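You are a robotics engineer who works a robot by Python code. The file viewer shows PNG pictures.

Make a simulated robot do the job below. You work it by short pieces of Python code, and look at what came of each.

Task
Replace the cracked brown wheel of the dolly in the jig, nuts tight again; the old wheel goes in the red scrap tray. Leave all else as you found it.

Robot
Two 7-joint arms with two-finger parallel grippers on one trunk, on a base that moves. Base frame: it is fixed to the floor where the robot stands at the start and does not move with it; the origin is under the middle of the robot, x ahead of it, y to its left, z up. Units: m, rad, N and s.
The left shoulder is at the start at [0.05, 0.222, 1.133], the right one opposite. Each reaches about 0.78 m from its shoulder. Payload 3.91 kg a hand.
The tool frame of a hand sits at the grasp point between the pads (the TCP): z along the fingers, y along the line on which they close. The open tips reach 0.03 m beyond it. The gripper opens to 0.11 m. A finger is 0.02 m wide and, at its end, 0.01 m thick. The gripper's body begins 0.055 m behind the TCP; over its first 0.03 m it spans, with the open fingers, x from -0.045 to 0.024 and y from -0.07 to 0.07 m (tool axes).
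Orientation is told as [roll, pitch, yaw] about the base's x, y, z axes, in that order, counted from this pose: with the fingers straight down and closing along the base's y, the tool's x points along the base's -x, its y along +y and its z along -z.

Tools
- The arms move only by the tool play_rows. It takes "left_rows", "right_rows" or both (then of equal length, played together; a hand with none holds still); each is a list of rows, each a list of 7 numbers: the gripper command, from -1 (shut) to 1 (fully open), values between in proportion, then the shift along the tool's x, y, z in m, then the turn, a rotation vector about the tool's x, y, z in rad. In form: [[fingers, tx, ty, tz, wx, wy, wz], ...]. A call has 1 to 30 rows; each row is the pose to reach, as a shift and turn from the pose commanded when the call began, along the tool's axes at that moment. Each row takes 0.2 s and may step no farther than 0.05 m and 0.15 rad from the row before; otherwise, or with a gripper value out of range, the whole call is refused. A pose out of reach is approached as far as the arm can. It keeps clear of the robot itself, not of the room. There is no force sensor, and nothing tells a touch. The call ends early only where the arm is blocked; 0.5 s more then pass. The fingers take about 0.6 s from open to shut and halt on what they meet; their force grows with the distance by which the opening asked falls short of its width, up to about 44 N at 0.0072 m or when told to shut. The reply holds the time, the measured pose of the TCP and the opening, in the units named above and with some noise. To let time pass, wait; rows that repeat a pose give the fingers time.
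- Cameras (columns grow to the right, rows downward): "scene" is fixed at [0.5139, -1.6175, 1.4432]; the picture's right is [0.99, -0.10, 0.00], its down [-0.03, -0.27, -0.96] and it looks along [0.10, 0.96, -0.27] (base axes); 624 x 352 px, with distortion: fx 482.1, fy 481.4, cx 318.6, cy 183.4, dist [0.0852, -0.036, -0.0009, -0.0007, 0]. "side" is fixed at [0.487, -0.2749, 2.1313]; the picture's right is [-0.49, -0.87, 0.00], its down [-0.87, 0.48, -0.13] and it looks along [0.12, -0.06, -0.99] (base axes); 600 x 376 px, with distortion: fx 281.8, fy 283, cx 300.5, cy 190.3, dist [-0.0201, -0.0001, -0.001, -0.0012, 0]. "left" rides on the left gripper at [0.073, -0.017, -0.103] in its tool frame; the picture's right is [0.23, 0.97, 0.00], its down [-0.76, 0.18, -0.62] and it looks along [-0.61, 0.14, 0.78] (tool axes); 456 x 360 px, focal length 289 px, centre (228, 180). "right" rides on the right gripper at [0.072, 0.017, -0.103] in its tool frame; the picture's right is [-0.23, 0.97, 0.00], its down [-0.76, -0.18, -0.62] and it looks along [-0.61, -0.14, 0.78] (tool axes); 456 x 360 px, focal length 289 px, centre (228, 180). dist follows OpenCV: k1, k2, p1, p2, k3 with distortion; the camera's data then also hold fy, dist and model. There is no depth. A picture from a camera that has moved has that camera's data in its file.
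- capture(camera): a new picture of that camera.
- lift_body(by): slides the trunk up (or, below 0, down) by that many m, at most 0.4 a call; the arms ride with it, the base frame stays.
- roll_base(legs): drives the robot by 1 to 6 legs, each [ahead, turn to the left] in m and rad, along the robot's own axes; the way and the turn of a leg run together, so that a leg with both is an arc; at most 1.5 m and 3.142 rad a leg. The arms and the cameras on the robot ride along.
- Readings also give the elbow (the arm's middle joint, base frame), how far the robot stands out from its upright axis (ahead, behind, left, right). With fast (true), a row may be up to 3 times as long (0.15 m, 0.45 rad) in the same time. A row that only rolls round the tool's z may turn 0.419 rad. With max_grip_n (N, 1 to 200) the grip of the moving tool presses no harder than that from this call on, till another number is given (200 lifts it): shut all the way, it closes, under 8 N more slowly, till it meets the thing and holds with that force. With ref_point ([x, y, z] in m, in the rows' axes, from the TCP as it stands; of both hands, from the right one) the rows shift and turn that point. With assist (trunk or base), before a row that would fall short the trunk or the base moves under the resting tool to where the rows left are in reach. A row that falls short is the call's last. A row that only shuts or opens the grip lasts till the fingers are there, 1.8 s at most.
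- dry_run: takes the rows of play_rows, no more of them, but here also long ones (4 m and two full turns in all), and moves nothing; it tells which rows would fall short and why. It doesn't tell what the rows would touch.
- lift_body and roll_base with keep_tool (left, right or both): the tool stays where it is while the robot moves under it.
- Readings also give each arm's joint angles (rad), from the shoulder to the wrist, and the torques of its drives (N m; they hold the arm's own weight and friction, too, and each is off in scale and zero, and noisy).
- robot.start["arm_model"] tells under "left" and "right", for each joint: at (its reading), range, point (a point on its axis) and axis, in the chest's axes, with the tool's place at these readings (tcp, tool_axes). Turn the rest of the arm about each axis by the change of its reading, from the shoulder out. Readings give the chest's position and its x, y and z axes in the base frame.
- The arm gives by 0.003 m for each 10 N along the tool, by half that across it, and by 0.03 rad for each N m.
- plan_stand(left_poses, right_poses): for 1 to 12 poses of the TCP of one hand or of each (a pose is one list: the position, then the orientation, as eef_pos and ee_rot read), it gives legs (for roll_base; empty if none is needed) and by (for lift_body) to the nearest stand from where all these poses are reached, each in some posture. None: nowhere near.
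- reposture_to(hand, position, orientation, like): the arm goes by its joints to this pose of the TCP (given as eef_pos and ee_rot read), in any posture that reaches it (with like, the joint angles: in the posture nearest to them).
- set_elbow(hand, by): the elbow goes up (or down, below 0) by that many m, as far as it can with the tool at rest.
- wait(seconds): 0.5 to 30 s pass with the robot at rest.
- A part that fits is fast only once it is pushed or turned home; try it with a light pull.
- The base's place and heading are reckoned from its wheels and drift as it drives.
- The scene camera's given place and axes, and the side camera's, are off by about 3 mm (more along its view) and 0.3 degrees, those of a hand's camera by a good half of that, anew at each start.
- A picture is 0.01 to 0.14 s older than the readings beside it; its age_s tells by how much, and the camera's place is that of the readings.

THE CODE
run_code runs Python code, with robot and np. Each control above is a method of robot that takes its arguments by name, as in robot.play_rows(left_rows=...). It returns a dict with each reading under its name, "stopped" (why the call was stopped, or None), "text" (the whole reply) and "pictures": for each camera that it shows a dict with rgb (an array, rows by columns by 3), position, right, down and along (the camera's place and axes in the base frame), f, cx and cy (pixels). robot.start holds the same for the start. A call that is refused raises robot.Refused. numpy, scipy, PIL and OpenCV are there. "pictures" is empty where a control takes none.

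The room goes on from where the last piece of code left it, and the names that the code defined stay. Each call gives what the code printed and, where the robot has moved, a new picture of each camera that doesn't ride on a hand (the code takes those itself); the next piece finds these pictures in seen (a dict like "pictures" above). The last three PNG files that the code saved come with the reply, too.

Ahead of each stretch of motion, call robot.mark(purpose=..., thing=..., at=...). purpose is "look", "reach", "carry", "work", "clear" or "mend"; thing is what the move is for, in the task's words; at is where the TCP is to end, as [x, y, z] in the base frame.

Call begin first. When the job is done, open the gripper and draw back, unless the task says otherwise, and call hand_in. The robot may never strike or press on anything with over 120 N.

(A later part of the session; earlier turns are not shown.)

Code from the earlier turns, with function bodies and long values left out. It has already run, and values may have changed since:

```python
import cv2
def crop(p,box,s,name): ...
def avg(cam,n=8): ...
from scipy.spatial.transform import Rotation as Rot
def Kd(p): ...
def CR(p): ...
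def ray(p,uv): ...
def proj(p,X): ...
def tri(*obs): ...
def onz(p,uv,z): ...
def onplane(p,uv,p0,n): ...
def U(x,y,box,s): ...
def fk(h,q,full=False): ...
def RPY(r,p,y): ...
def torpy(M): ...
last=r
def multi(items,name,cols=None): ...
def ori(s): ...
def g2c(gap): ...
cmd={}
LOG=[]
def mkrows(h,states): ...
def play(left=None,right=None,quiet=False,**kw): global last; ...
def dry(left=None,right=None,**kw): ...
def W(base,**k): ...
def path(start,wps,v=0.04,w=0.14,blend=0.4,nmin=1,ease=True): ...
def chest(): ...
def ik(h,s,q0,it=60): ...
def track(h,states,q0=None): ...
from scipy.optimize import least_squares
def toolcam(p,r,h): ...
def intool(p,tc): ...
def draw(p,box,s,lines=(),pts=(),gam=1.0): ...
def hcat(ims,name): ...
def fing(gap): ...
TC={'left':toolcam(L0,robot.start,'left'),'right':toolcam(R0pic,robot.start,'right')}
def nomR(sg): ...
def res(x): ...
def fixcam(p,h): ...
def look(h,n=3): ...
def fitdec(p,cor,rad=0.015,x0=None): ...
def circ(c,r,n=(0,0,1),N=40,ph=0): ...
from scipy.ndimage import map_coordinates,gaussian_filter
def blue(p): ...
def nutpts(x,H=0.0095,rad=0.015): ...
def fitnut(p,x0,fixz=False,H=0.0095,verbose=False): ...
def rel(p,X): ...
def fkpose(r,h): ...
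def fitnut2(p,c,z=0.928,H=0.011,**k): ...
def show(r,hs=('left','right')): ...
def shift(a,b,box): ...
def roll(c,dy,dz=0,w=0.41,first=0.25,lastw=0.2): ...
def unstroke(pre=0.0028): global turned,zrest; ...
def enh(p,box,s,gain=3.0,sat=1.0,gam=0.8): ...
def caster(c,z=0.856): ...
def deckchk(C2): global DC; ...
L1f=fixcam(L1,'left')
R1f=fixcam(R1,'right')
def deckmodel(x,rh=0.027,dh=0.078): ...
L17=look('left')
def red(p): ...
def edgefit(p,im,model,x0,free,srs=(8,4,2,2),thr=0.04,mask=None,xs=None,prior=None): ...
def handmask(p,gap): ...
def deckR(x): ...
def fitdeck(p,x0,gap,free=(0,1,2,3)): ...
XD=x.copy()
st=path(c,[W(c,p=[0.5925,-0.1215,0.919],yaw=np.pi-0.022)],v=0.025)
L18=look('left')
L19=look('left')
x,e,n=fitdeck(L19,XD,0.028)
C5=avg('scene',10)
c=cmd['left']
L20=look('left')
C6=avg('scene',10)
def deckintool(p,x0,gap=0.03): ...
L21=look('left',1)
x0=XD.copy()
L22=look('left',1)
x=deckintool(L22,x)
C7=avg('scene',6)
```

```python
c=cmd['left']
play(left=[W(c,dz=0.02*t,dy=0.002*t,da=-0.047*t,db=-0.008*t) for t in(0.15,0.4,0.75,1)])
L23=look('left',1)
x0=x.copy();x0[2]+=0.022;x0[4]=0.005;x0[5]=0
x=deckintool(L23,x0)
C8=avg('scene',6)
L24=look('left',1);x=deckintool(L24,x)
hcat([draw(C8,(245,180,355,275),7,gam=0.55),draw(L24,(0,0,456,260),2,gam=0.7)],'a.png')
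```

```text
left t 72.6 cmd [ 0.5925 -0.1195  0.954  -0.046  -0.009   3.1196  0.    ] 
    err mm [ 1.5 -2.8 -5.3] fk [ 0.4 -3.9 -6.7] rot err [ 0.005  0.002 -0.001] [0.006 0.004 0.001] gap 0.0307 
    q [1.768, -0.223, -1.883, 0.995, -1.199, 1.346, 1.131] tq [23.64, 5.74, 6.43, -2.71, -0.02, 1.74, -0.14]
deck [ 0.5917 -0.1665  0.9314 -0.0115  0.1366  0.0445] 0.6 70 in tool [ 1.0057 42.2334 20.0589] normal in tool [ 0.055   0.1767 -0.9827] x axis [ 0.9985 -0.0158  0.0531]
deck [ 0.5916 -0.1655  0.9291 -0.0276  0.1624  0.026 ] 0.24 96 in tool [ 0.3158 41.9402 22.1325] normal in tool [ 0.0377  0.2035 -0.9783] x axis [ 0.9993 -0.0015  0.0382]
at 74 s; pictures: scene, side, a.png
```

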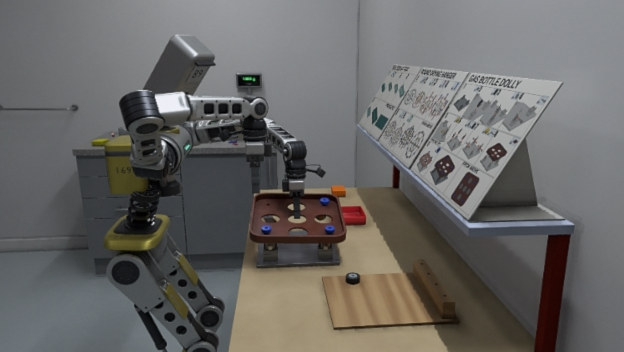

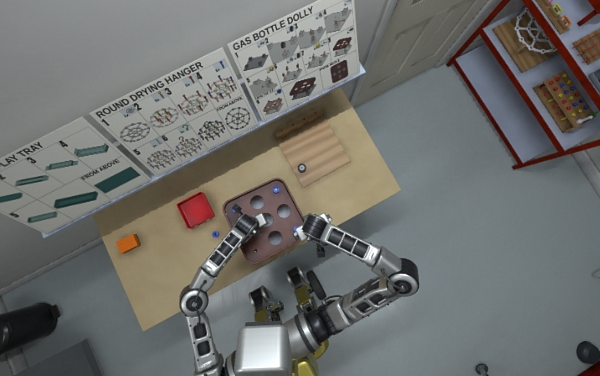

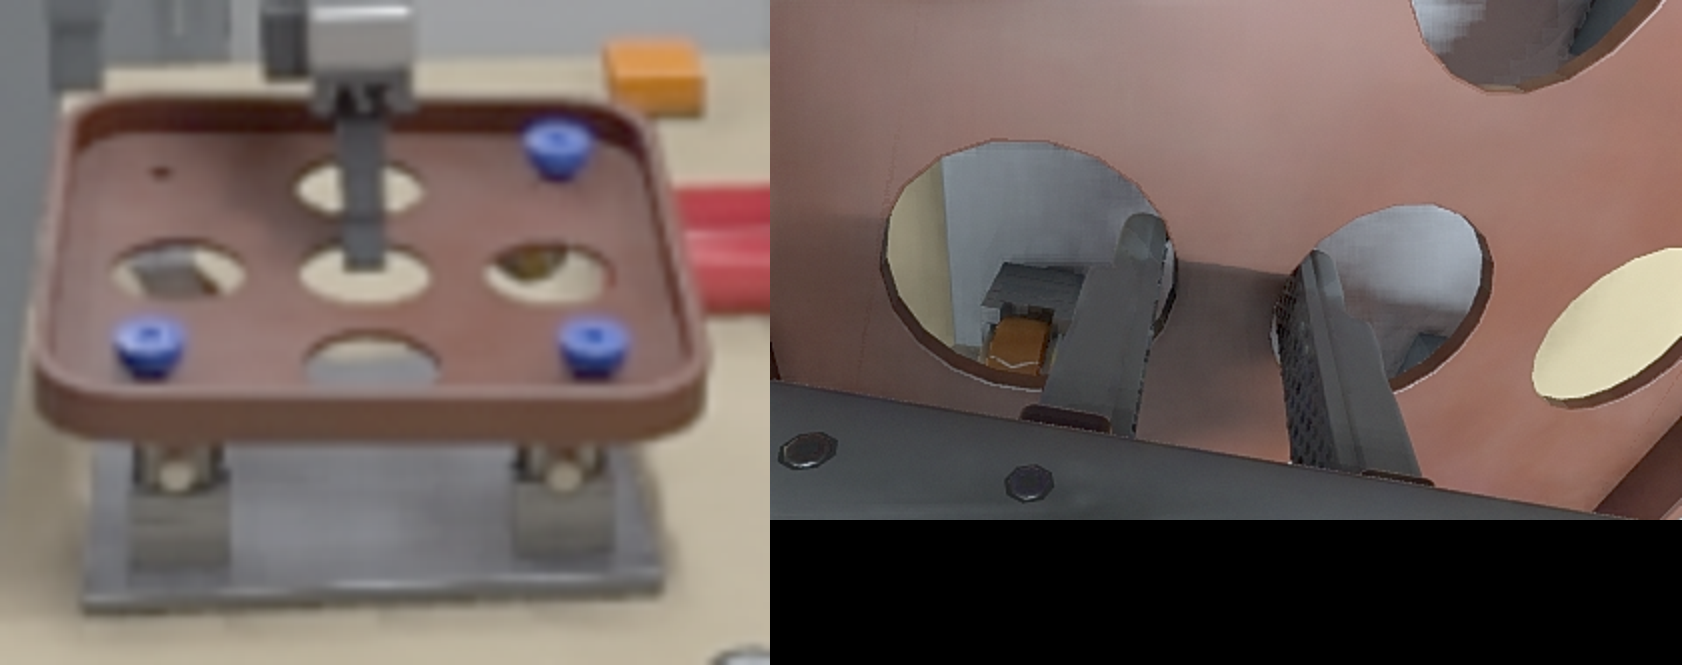

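```python
XT=x.copy()
def rim(x,a,z,r=0.03):
    pts=[]
    for k,(sx,sy) in enumerate([(1,1),(-1,1),(-1,-1),(1,-1)]):
        for t in np.linspace(k*np.pi/2,(k+1)*np.pi/2,7): pts.append([sx*(a-r)+r*np.cos(t),sy*(a-r)+r*np.sin(t),z])
    pts.append(pts[0]);pts=np.array(pts)
    d=np.vstack([np.linspace(p,q,8) for p,q in zip(pts[:-1],pts[1:])])
    return d@deckR(x).T+x[:3]
def infront(p,l): 
    l=np.array(l);return l[((l-p['position'])@p['along'])>0.04]
def todeck(X,x): return deckR(x).T@(np.array(X)-x[:3])
# left rim seen in L17 (from inside) and L1f, right rim in R1f
for nm,uv in [('outer top',(72,100)),('inner top',(112,100)),('inner floor',(185,100))]:
    print(nm,[todeck(onz(L17,U(*uv,(0,0),3),XD[2]+z),XD) for z in(0,0.016,0.02)])
hcat([draw(R1f,(230,0,330,220),4,[rim(XD,0.145,0.018),rim(XD,0.139,0.018)],gam=0.7),draw(L17,(0,0,120,220),4,[infront(L17,rim(XD,a,z)) for a,z in[(0.145,0.018),(0.139,0.018),(0.139,0)]],gam=0.7),draw(L1f,(60,0,160,140),6,[infront(L1f,rim(XD,a,z)) for a,z in[(0.145,0.018),(0.139,0.018),(0.145,-0.0045)]],gam=0.7)],'a.png')
R2=look('right',1);print(fitdeck(R2,XT,0.11,free=(0,1,2,3,4,5)))
draw(R2,(180,0,456,240),4,deckmodel(np.r_[0,0,0,0],0,0)[:0]+[rim(XT,0.145,0.018),rim(XT,0.139,0.018)],gam=0.7).save('b.png')
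```

```text
outer top [array([0.0129, 0.1557, 0.    ]), array([0.0184, 0.1465, 0.016 ]), array([0.0198, 0.1442, 0.02  ])]
inner top [array([0.0145, 0.149 , 0.    ]), array([0.0199, 0.1404, 0.016 ]), array([0.0213, 0.1383, 0.02  ])]
inner floor [array([0.0175, 0.1366, 0.    ]), array([0.0226, 0.1293, 0.016 ]), array([0.0239, 0.1274, 0.02  ])]
(array([ 0.5941, -0.1659,  0.9254, -0.0309,  0.1428,  0.0494,  0.0297,  0.085 ,  0.0044]), 0.37, 103)
at 74 s; pictures: a.png, b.png
```

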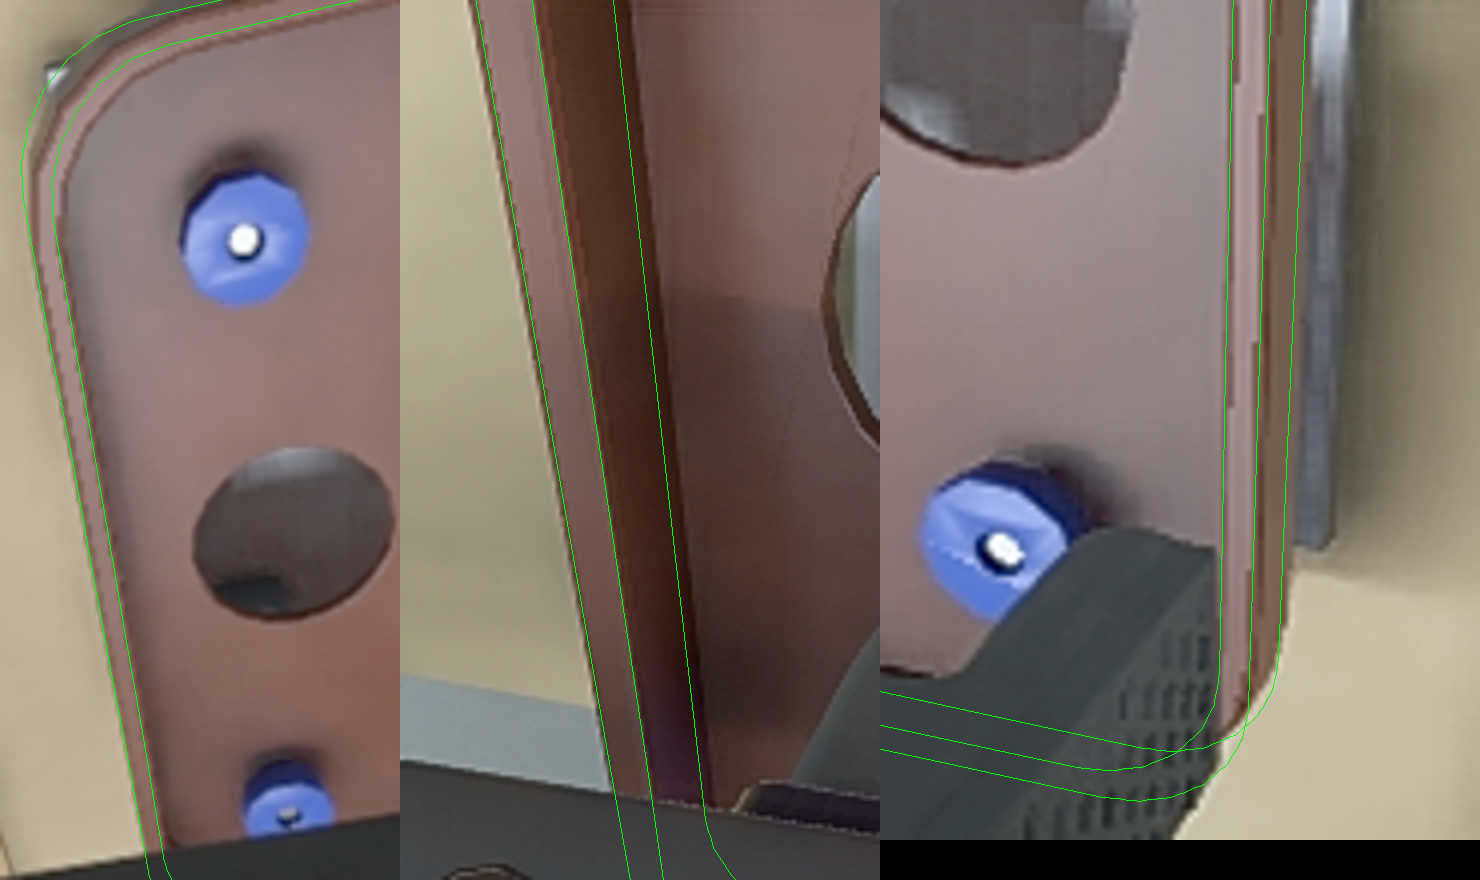

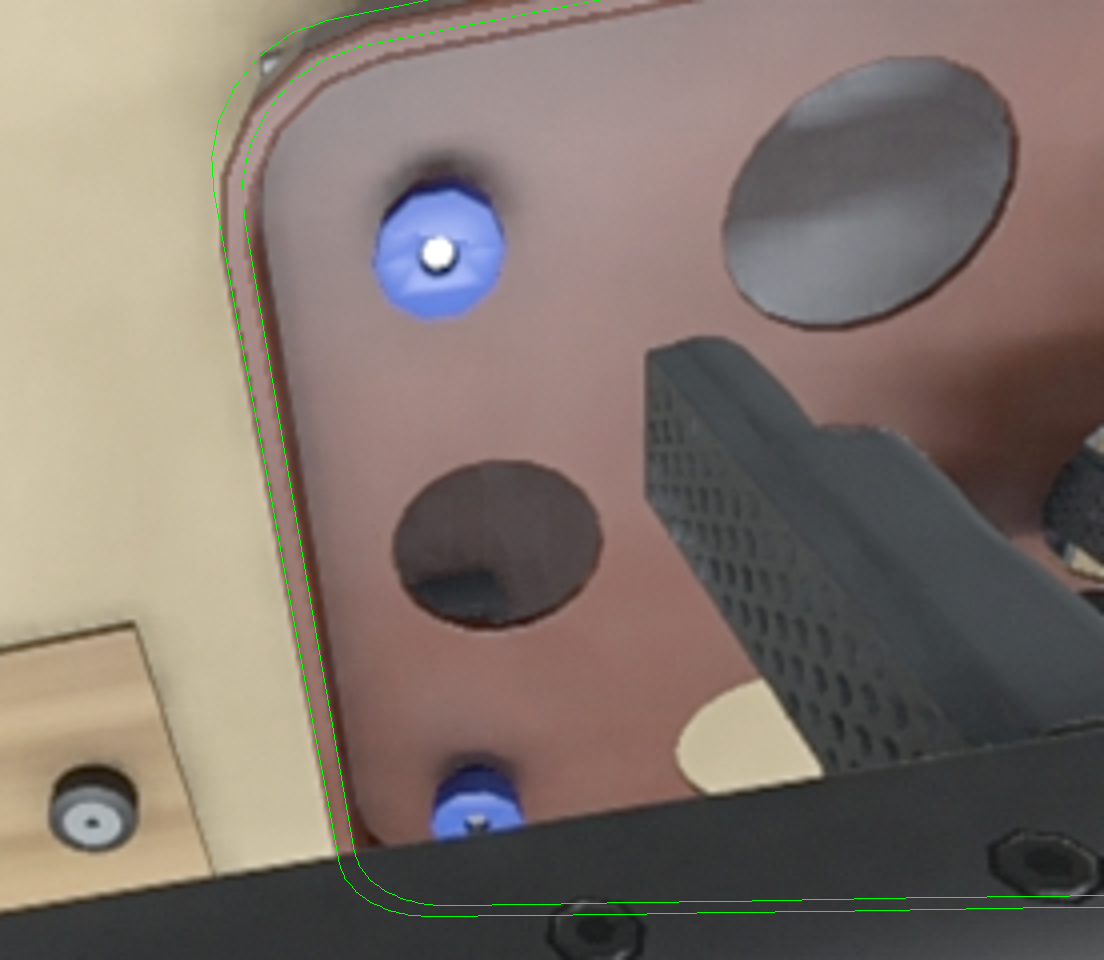

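```python
def fromdeck(v,x): return x[:3]+deckR(x)@np.array(v,float)
# resync right command from the many resting readings
rr=np.array([r['right_eef_pos'] for c_,r in LOG]);print(rr.mean(0),rr.std(0),cmd['right'])
cmd['right'][:3]=rr.mean(0)
tg=np.r_[fromdeck([0.008,-0.141,0.033],XT),0.16,0.026,-0.027,0.032]
up=W(tg,p=fromdeck([0.008,-0.141,0.075],XT))
robot.mark(purpose='mend',thing='deck of the dolly: second hand on the right rim',at=tg[:3].round(3).tolist())
c=cmd['right']
st=path(c,[W(up,p=fromdeck([0.0,-0.143,0.125],XT)),up],blend=0.5)
print(tg,len(st),track('right',st)[-1],dry(right=st+[tg]))
play(right=st)
R3=look('right',1)
x,e,n=fitdeck(R3,XT,0.032,free=(0,1,2,3,4,5));print(x,e,n,'tcp in deck',todeck(R3['P'],x),R3['P'])
draw(R3,(0,0,456,260),3,[infront(R3,rim(x,0.145,0.02)),infront(R3,rim(x,0.137,0.02)),[fromdeck([0.008,-0.141,0.02],x),R3['P']]],gam=0.7).save('a.png')
```

```text
[ 0.4728 -0.3118  1.1089] [0.0004 0.0006 0.0011] [ 0.4728 -0.3128  1.1109  0.     -0.001  -0.001   0.11  ]
[ 0.5963 -0.3101  0.9387  0.16    0.026  -0.027   0.032 ] 7 [-0.8191  2.327   0.5392  1.5654 -0.8695  1.1612 -2.7964  0.    ] every row is in reach
right t 76.9 cmd [ 0.5974 -0.3169  0.9801  0.16    0.026  -0.027   0.032 ] 
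    err mm [ 0.1 -0.7 -1.1] fk [-0.9 -1.7 -1. ] rot err [0.001 0.003 0.003] [0.    0.003 0.002] gap 0.032 
    q [-0.822, 2.321, 0.541, 1.564, -0.873, 1.166, -2.801] tq [10.67, 3.72, 4.6, -2.22, 0.13, 0.03, 0.05]
[ 0.5919 -0.1639  0.9301 -0.0302  0.1554  0.0432  0.0297  0.085   0.0044] 0.24 80 tcp in deck [ 0.006  -0.142   0.0735] [ 0.5963 -0.3157  0.9805]
at 77 s; pictures: scene, side, a.png
```

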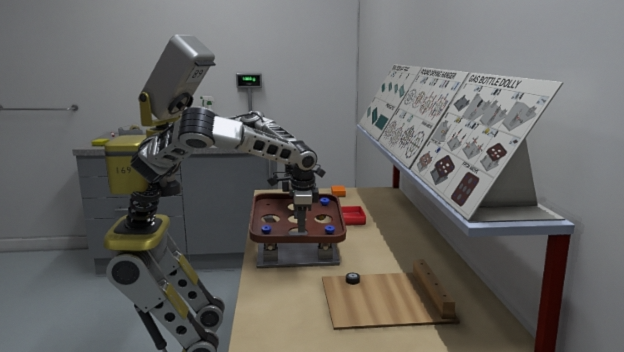

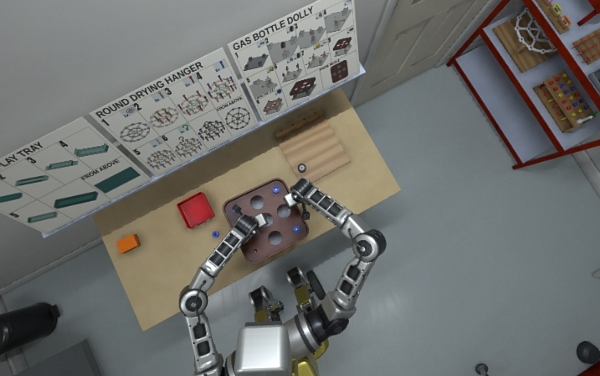

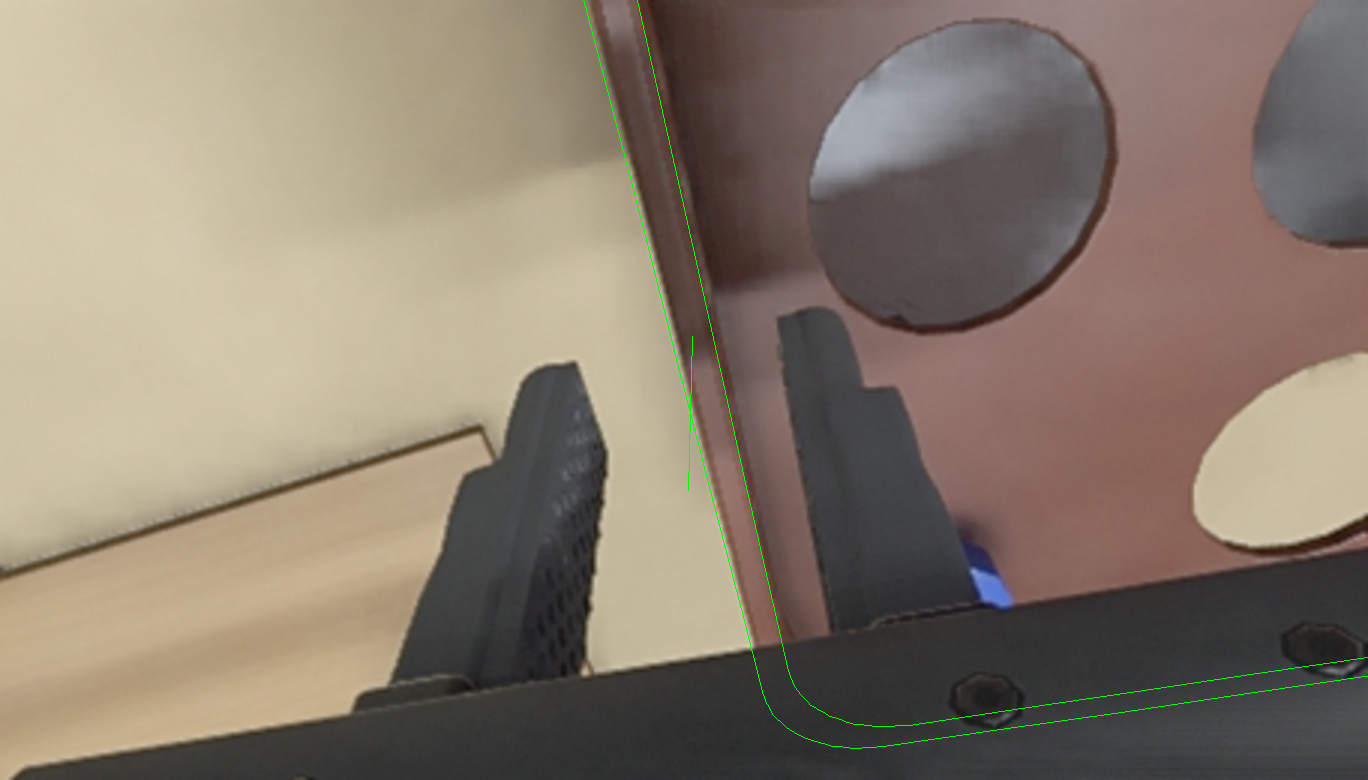

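```python
c=cmd['right']
tg=W(c,dp=deckR(x)@[0.0,0.001,-0.0405],b=0.03)
play(right=path(c,[tg],v=0.02)+[W(tg,gap=0)])
R4=look('right',1);xr,e,n=fitdeck(R4,x,0.008,free=(0,1,2,3,4,5));print(xr,e,n,'tcp in deck',todeck(R4['P'],xr))
assert 0.005<last['right_finger_gap']<0.012
robot.mark(purpose='carry',thing='deck of the dolly with its three sound casters',at=[0.57,0.355,0.90])
cl,cr=cmd['left'],cmd['right']
tl=W(cl,p=[0.5925,-0.1215,0.962],a=0,b=0)
tr=W(cr,p=[0.5945,-0.3051,0.976],a=0,b=0,yaw=-0.022)
ts=[0.08,0.22,0.42,0.62,0.8,0.93,1]
print(dry(left=[cl+(tl-cl)*t for t in ts],right=[cr+(tr-cr)*t for t in ts]))
play(left=[cl+(tl-cl)*t for t in ts],right=[cr+(tr-cr)*t for t in ts])
x0=XD.copy();x0[2]=0.941
L25=look('left',1);xl=deckintool(L25,x0)
R5=look('right',1);xr,e,n=fitdeck(R5,xl,0.008,free=(0,1,2,3,4,5));print(xr,e,n,'tcp in deck',todeck(R5['P'],xr))
hcat([draw(p,(0,0,456,260),2,gam=0.7) for p in (L25,R5)],'b.png')
```

```text
right t 79.3 cmd [ 0.5956 -0.3097  0.9403  0.16    0.03   -0.027   0.    ] 
    err mm [-1.   0.5  1.2] fk [-2.  -1.1  0.1] rot err [0.002 0.002 0.002] [0.003 0.001 0.002] gap 0.0073 
    q [-0.901, 2.33, 0.531, 1.592, -0.899, 1.065, -2.782] tq [10.8, 2.96, 4.0, -2.14, -0.12, 0.18, 0.0]
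[ 0.5907 -0.1649  0.9305 -0.0069  0.1732  0.0391  0.0297  0.085   0.0044] 0.2 47 tcp in deck [ 0.0039 -0.1405  0.0352]
every row is in reach
left t 81.2 cmd [ 0.5925 -0.1215  0.962   0.      0.      3.1196  0.    ] 
    err mm [ 0.8  0.8 -2.7] fk [ 1.5  1.  -2.1] rot err [-0.015 -0.002 -0.004] [-0.012 -0.001 -0.005] gap 0.0308 
    q [1.808, -0.246, -1.906, 0.963, -1.148, 1.381, 1.105] tq [18.43, 1.1, 4.95, -3.3, -0.07, -0.2, 0.05]
right t 81.2 cmd [ 0.5945 -0.3051  0.976   0.      0.     -0.022   0.    ] 
    err mm [0.  0.8 0.4] fk [-0.7  0.3  0.4] rot err [ 0.005  0.006 -0.006] [ 0.006  0.005 -0.007] gap 0.0074 
    q [-0.82, 2.372, 0.574, 1.653, -1.04, 1.166, -2.609] tq [10.92, 3.66, 5.89, -1.87, 0.24, 0.07, -0.06]
deck [ 0.5909 -0.1625  0.9441 -0.0305  0.0136  0.0017] 0.22 91 in tool [ 0.2274 42.4225 16.9624] normal in tool [ 0.0065  0.0261 -0.9996] x axis [1.     0.004  0.0066]
[ 0.5968 -0.1641  0.9449 -0.0841  0.0223  0.0028  0.0297  0.085   0.0044] 0.18 46 tcp in deck [ 0.0086 -0.1398  0.0349]
at 82 s; pictures: scene, side, b.png
```

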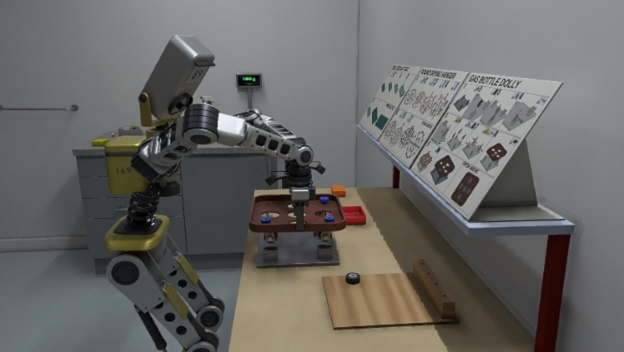

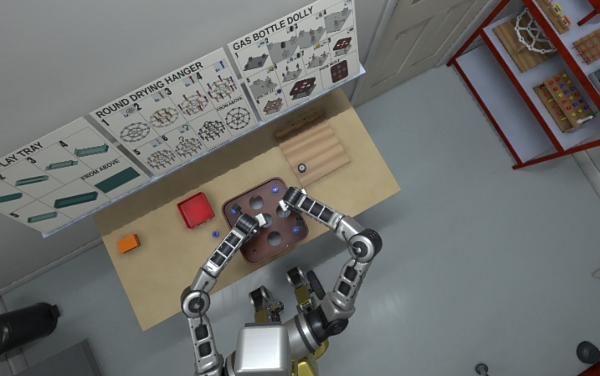

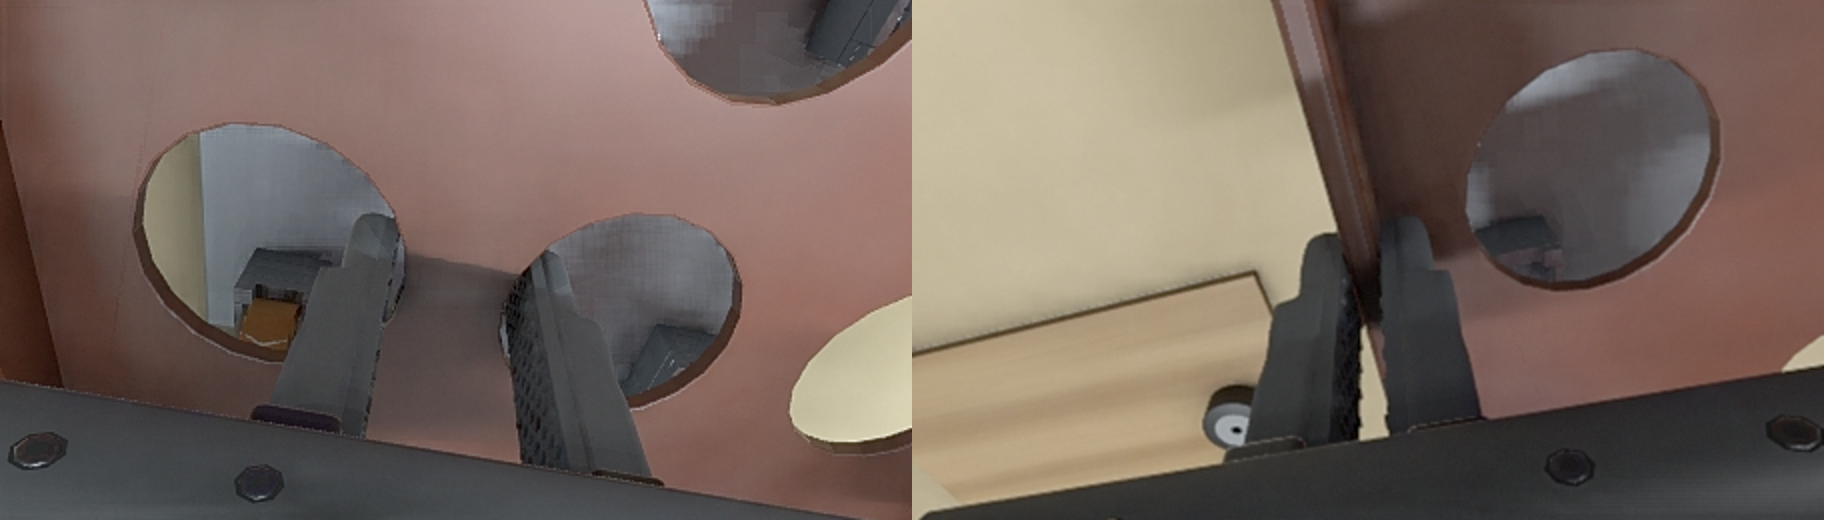

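```python
C9=avg('scene',10);S9=avg('side',10)
FIX=np.array([0.4978,-0.0668,0.9285])-np.array([0.4987,-0.0639,0.9239])
Cf=dict(C9);Cf['position']=C9['position']+FIX;Sf=dict(S9);Sf['position']=S9['position']+FIX
Y=np.array([0,1.,0])
print('axle head in jig',onplane(Cf,U(310,660,(245,195),12),[0,-0.288,0],Y),onplane(Cf,U(972,637,(245,195),12),[0,-0.291,0],Y))
print('cradle top outer',onplane(Cf,U(230,675,(245,195),12),[0,-0.279,0],Y),onplane(Cf,U(397,672,(245,195),12),[0,-0.279,0],Y),onplane(Cf,U(232,800,(245,195),12),[0,-0.279,0],Y))
w=[circ(fromdeck([sx*0.083,-0.095+d,-0.046],xl),0.02,n=(0,1,0)) for sx in(-1,1) for d in(-0.01,0.01)]
hcat([draw(Cf,(245,205,355,275),12,w,gam=0.55)],'a.png')
print('new wheel',tri((R5,(1237/2-456,430/2)),(R1f,U(274,306,(180,180),12))))
def both(dps,**k):
    z=np.zeros(7);st=path(z,[np.r_[d,0,0,0,0] for d in dps],**k)
    return dict(left=[cmd['left']+s for s in st],right=[cmd['right']+s for s in st])
b=both([[0,0,0.085],[-0.025,0.485,0.085],[-0.025,0.485,-0.035]],v=0.035,blend=[0.35,0.5])
print(len(b['left']),dry(**b),track('left',b['left'])[-1],track('right',b['right'])[-1])
```

```text
axle head in jig [ 0.5078 -0.288   0.8762] [ 0.6718 -0.291   0.8762]
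cradle top outer [ 0.488  -0.279   0.8693] [ 0.5292 -0.279   0.8681] [ 0.4876 -0.279   0.8357]
new wheel (array([ 0.7384, -0.4228,  0.837 ]), [0.0008, 0.0008])
20 right hand would fall short: row 8, 9, 10, 11, 12, 13, 14, 15, 16, 17, 18, 19, 20 (row 8: joint 1, 2 at its end (1 is at the shoulder); short by 0.022 m and 0.0 rad; no clear posture reaches the last pose from here; it does with the tool turned by [0.262, 0.0, 0.0] rad about the base axes; with assist the robot looks for a place from which the rows are in reach) [ 1.9445  1.1408 -2.104   1.7137 -1.4437  1.3614  0.4969  0.    ] [-1.2403  3.6847  0.8727  0.741  -0.7019  1.2744 -2.0814  0.    ]
at 91 s; pictures: scene, side, a.png
```

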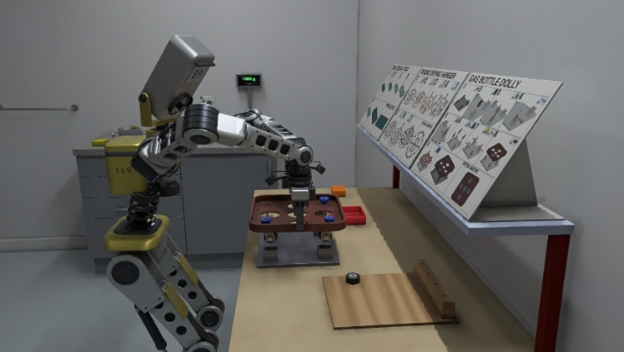

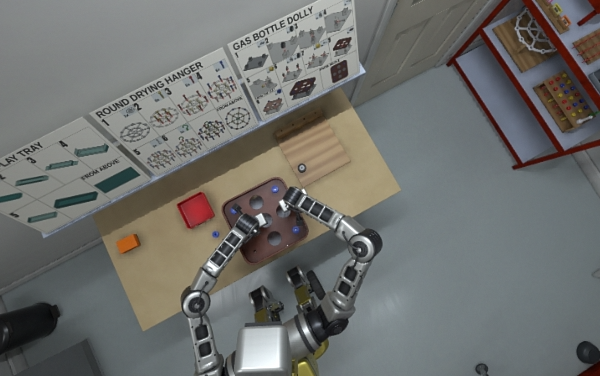

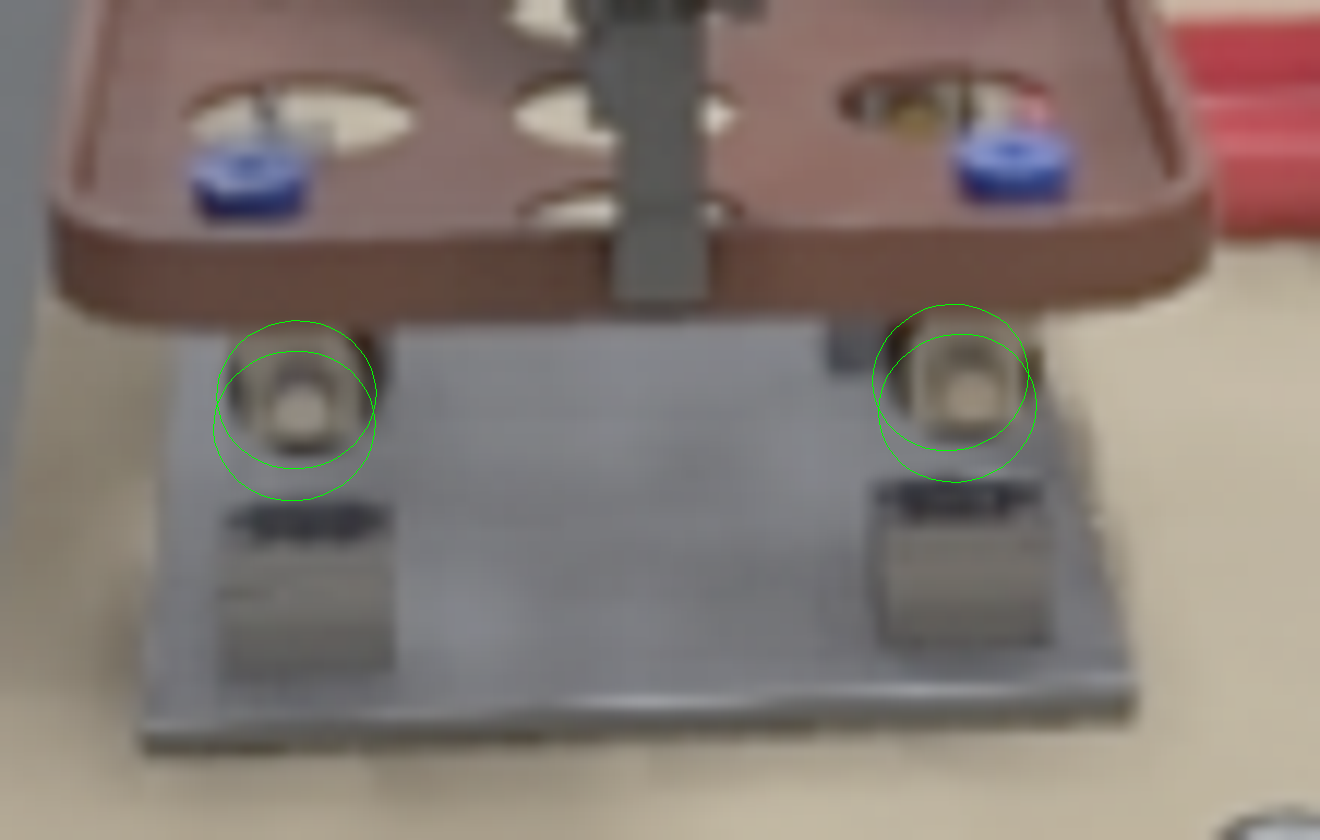

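```python
L26=look('left',1);xl=deckintool(L26,xl)
HOLD0={h:cmd[h].copy() for h in cmd}
b=both([[0,0,0.08],[0.06,0.085,0.08]],v=0.03,blend=0.5)
t=dry(**b);print(len(b['left']),t)
assert 'every row' in t
play(**b)
def turn(a):
    global last
    before=np.array(last['robot x, y, heading']);cp,cR=chest()
    r=robot.roll_base(legs=[[0.0,a]]);last=r
    cp2,cR2=chest();d=np.arctan2(cR2[1,0],cR2[0,0])-np.arctan2(cR[1,0],cR[0,0]);Rz=Rot.from_rotvec([0,0,d]).as_matrix()
    for h in cmd:
        s=cmd[h].copy();z=s[2];s[:3]=Rz@(s[:3]-cp)+cp2;s[2]=z;s[3:5]=Rz[:2,:2]@s[3:5];s[5]+=d;cmd[h]=s
    print('turned',d,r['robot x, y, heading'],r['chest position'],r['stopped']);show(r)
    if r['stopped']: print(r['text'])
    return d
d=turn(0.85)
x0=xl.copy();x0[:3]=cmd['left'][:3]+Rot.from_rotvec([0,0,d]).apply([0,-0.0425,-0.02]);x0[3]+=d;x0[4:6]=0
L27=look('left',1);xl=deckintool(L27,x0)
```

```text
deck [ 0.5909 -0.1639  0.944  -0.0308  0.0144  0.0038] 0.24 91 in tool [ 0.2305 42.4162 16.9298] normal in tool [ 0.0059  0.0248 -0.9997] x axis [1.     0.0037 0.006 ]
7 every row is in reach
left t 96.2 cmd [ 0.6525 -0.0365  1.042   0.      0.      3.1196  0.    ] 
    err mm [ 1.9  1.1 -1.6] fk [ 2.1  1.  -2.2] rot err [-0.006 -0.005 -0.004] [-0.006 -0.004 -0.002] gap 0.0306 
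    q [1.906, -0.084, -1.859, 0.86, -1.114, 1.553, 0.869] tq [21.87, 1.56, 4.62, -3.33, -0.06, 0.17, 0.05]
right t 96.2 cmd [ 0.6545 -0.2201  1.056   0.      0.     -0.022   0.    ] 
    err mm [-1.2  0.4  0.2] fk [ 0.  -0.  -0.3] rot err [ 0.006  0.007 -0.   ] [ 0.007  0.008 -0.003] gap 0.0074 
    q [-1.058, 2.562, 1.089, 1.297, -1.105, 1.525, -2.515] tq [14.09, 1.03, 5.53, -1.76, -0.17, 0.19, -0.12]
turned 0.8311673279116313 [0.1282, 0.0023, 0.834] [0.1286, 0.0017, 1.134] None
left t 99.3 cmd [0.5094 0.3634 1.042  0.     0.     3.9508 0.    ] 
    err mm [ 0.3  0.4 -0.8] fk [0.8 1.7 0.3] rot err [ 0.006 -0.003 -0.004] [ 0.005 -0.002 -0.004] gap 0.0306 
    q [1.908, -0.091, -1.861, 0.853, -1.115, 1.56, 0.867] tq [22.87, 2.54, 5.33, -3.74, -0.05, -0.16, 0.11]
right t 99.3 cmd [0.6464 0.2412 1.056  0.     0.     0.8092 0.    ] 
    err mm [-0.4 -0.8  0.9] fk [-0.1 -0.1  1.3] rot err [ 0.002  0.013 -0.001] [ 0.003  0.012 -0.004] gap 0.0074 
    q [-1.059, 2.557, 1.093, 1.302, -1.107, 1.522, -2.513] tq [12.63, 1.55, 4.8, -1.61, -0.26, 0.48, -0.14]
deck [0.539  0.3349 1.0251 0.8019 0.0101 0.0247] 0.19 90 in tool [ 0.3085 42.4549 16.7095] normal in tool [ 0.015   0.023  -0.9996] x axis [0.9999 0.0042 0.0151]
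at 100 s; pictures: scene, side
```

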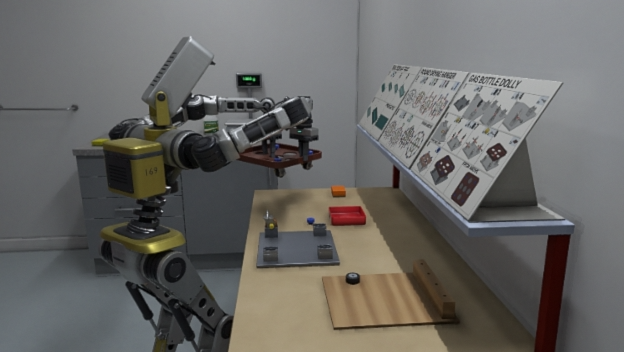

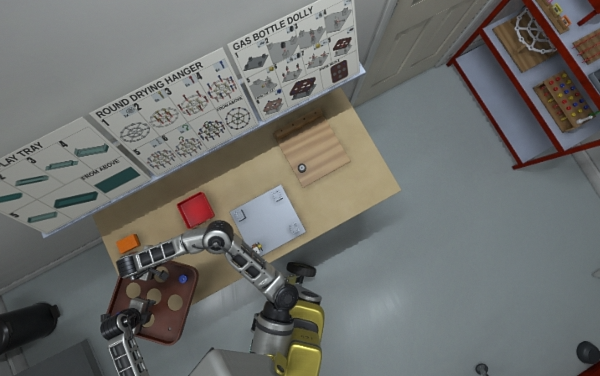

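```python
Sf=dict(seen['side']);Sf['position']=Sf['position']+FIX;Cf=dict(seen['scene']);Cf['position']=Cf['position']+FIX
wh=[fromdeck([sx*0.083,sy*0.095,-0.033],xl) for sx,sy in[(1,1),(1,-1),(-1,-1)]];print(wh)
hcat([draw(Sf,(90,230,230,360),6,[rim(xl,0.145,0.02)]+deckmodel(xl,0.03,0.085),gam=0.7),draw(Cf,(230,120,350,240),6,[rim(xl,0.145,0.02)]+[circ(w,0.02,n=deckR(xl)[:,1]) for w in wh],gam=0.6)],'a.png')
for dp in ([0,0,-0.156],[0.02,-0.02,-0.156],[0.03,-0.03,-0.156]):
    b=both([dp],v=0.03);print(dp,dry(**b))
```

```text
[array([0.5276, 0.4609, 0.9936]), array([0.6641, 0.3288, 0.9889]), array([0.5487, 0.2095, 0.9906])]
[0, 0, -0.156] right hand would fall short: row 5, 6, 7 (row 5: joint 1, 2 at its end (1 is at the shoulder); short by 0.019 m and 0.0 rad; another posture of the arm reaches the last pose; with assist the robot looks for a place from which the rows are in reach)
[0.02, -0.02, -0.156] right hand would fall short: row 7 (row 7: joint 1, 2 at its end (1 is at the shoulder); short by 0.01 m and 0.0 rad; another posture of the arm reaches the last pose; with assist the robot looks for a place from which the rows are in reach)
[0.03, -0.03, -0.156] every row is in reach
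at 103 s; pictures: scene, side, a.png
```

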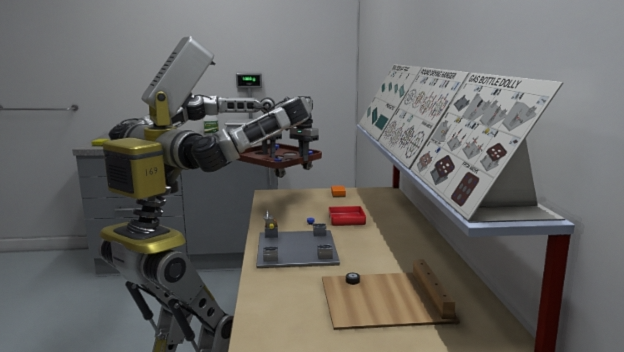

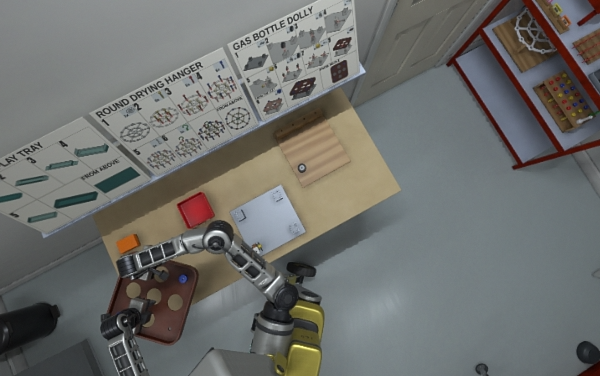

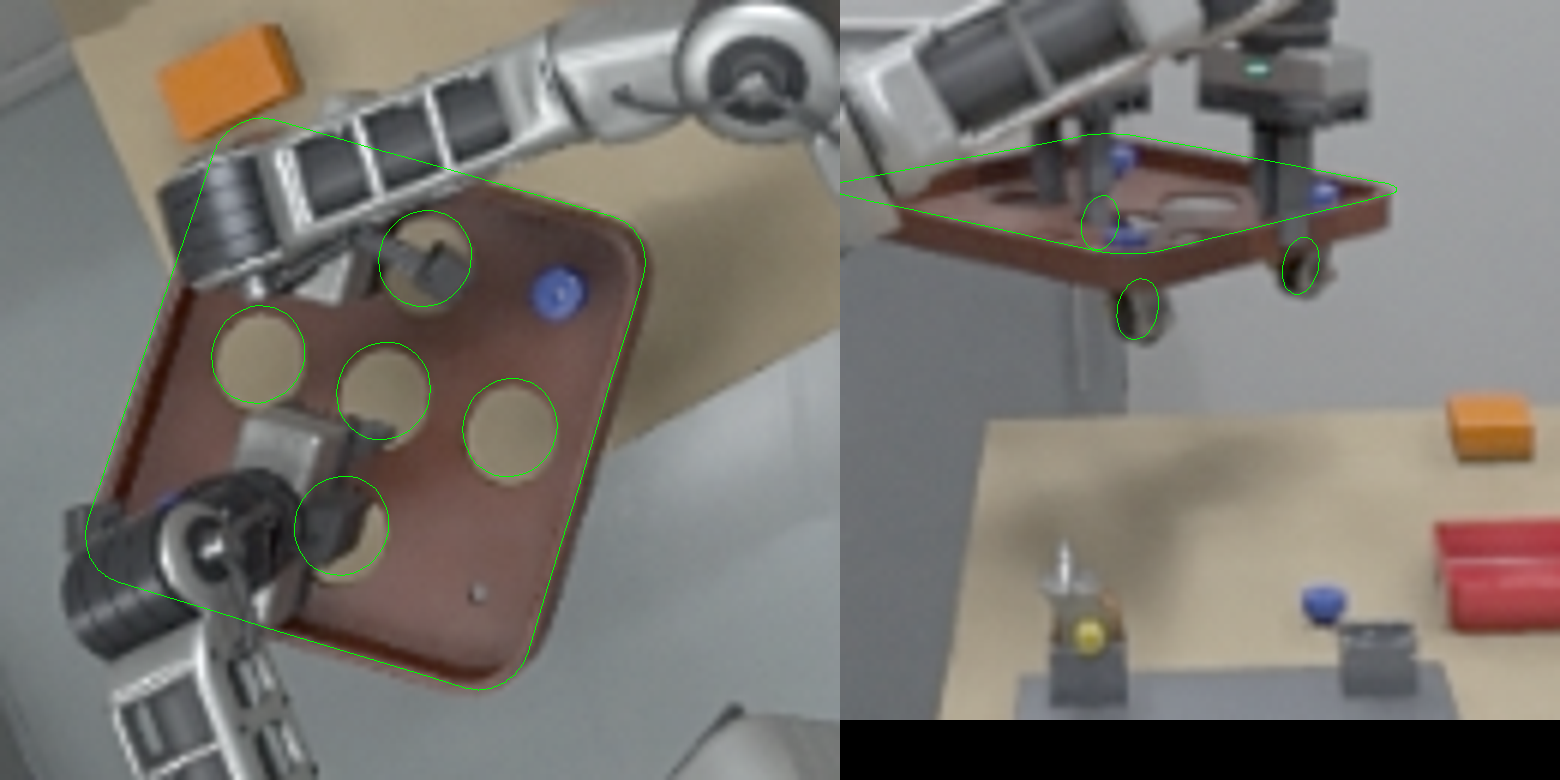

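```python
b=both([[0.034,-0.034,-0.11],[0.034,-0.034,-0.14]],v=0.032,blend=0.5)
for h in b: b[h]+=[W(b[h][-1],dz=z) for z in(-0.006,-0.011,-0.015)]
t=dry(**b);print(t);assert 'every row' in t
play(**b)
x0=xl.copy();x0[:3]+=[0.034,-0.034,-0.153];x0[4:6]=0
L28=look('left',1);xl=deckintool(L28,x0)
print([fromdeck([sx*0.083,sy*0.095,-0.033],xl) for sx,sy in[(1,1),(1,-1),(-1,-1)]])
C10=avg('scene',3)
draw(C10,(230,160,350,240),10,gam=0.6).save('a.png')
```

```text
every row is in reach
left t 108.3 cmd [0.5434 0.3294 0.887  0.     0.     3.9508 0.    ] 
    err mm [-1.2  1.7  3. ] fk [0.  1.1 3.4] rot err [ 0.004 -0.013 -0.011] [ 0.004 -0.013 -0.011] gap 0.0306 
    q [1.611, -0.264, -1.97, 0.686, -1.227, 1.335, 0.871] tq [19.31, -0.96, 4.21, -1.51, 0.26, -0.63, 0.01]
right t 108.3 cmd [0.6804 0.2072 0.901  0.     0.     0.8092 0.    ] 
    err mm [-2.5 -0.5  4.3] fk [-1.7 -1.   6.6] rot err [ 0.007  0.002 -0.008] [ 0.01   0.004 -0.009] gap 0.0074 
    q [-1.148, 2.545, 0.707, 1.382, -1.047, 1.073, -2.616] tq [9.56, 2.29, 3.82, 0.36, 0.77, -0.11, -0.14]
deck [0.5717 0.3012 0.8727 0.7986 0.0105 0.0069] 0.29 87 in tool [ 0.2825 42.415  16.8328] normal in tool [ 0.0092  0.0197 -0.9998] x axis [1.     0.0024 0.0092]
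[array([0.5614, 0.4272, 0.841 ]), array([0.6975, 0.2947, 0.8387]), array([0.5816, 0.1758, 0.8383])]
at 109 s; pictures: scene, side, a.png
```

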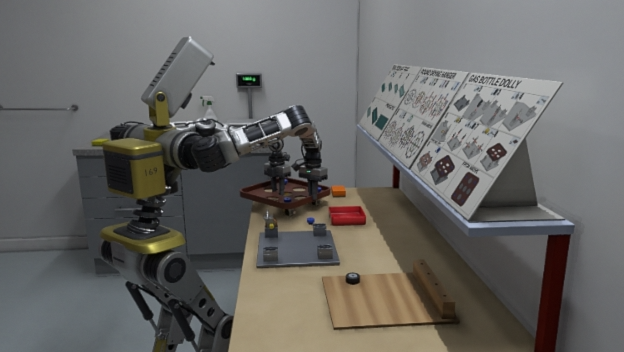

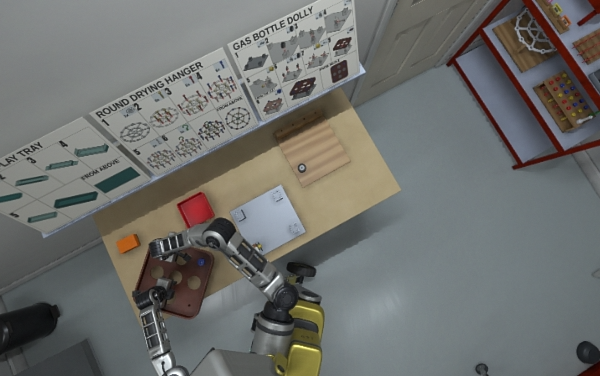

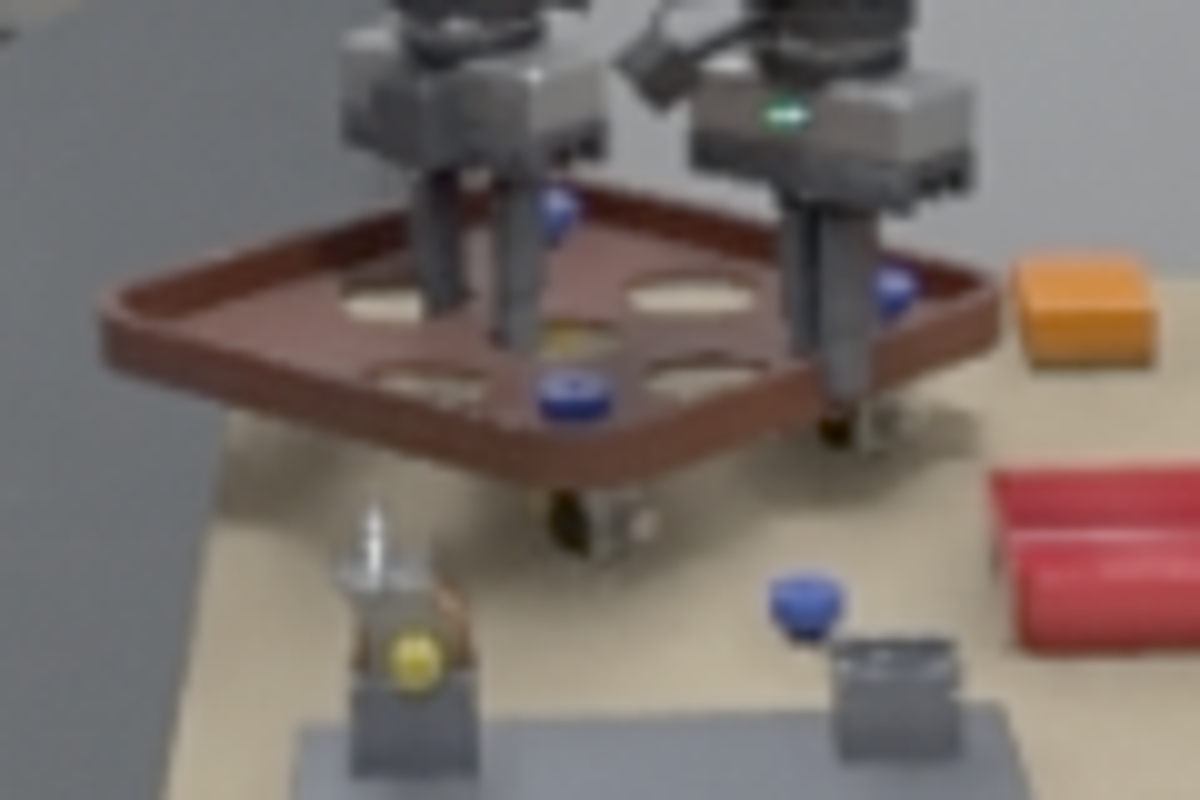

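```python
PARK={h:cmd[h].copy() for h in cmd}
robot.mark(purpose='clear',thing='deck of the dolly',at=[0.543,0.329,1.0])
cl,cr=cmd['left'],cmd['right']
play(left=[W(cl,dz=0.003),W(cl,dz=0.003,gap=0.05)],right=[W(cr,dz=0.004),W(cr,dz=0.004,gap=0.03)])
L29=look('left',1);xl=deckintool(L29,xl,0.05)
Cf=avg('scene',8);Sf=avg('side',8)
hcat([draw(Cf,(255,205,290,245),20,gam=0.7),draw(Sf,(240,230,275,265),20,gam=0.8)],'a.png')
```

```text
left t 110.7 cmd [0.5434 0.3294 0.89   0.     0.     3.9508 0.05  ] 
    err mm [0.6 2.4 1.6] fk [1.6 0.9 0.4] rot err [ 0.006 -0.003 -0.002] [ 0.004 -0.005 -0.002] gap 0.0505 
    q [1.611, -0.274, -1.97, 0.67, -1.223, 1.347, 0.874] tq [17.65, -0.57, 3.08, -1.34, 0.14, -0.01, -0.1]
right t 110.7 cmd [0.6804 0.2072 0.905  0.     0.     0.8092 0.03  ] 
    err mm [-2.  -1.2  0.3] fk [-1.2 -1.  -1.6] rot err [ 0.002  0.013 -0.003] [ 0.003  0.013 -0.003] gap 0.0295 
    q [-1.157, 2.546, 0.71, 1.375, -1.042, 1.08, -2.627] tq [12.41, 1.95, 4.71, -2.46, 0.13, 0.08, -0.05]
deck [ 0.5734  0.3014  0.8719  0.7954  0.0001 -0.0004] 0.31 102 in tool [ 0.4508 42.0557 18.3425] normal in tool [ 0.0068 -0.0014 -1.    ] x axis [0.9999 0.0112 0.0068]
at 111 s; pictures: scene, side, a.png
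```

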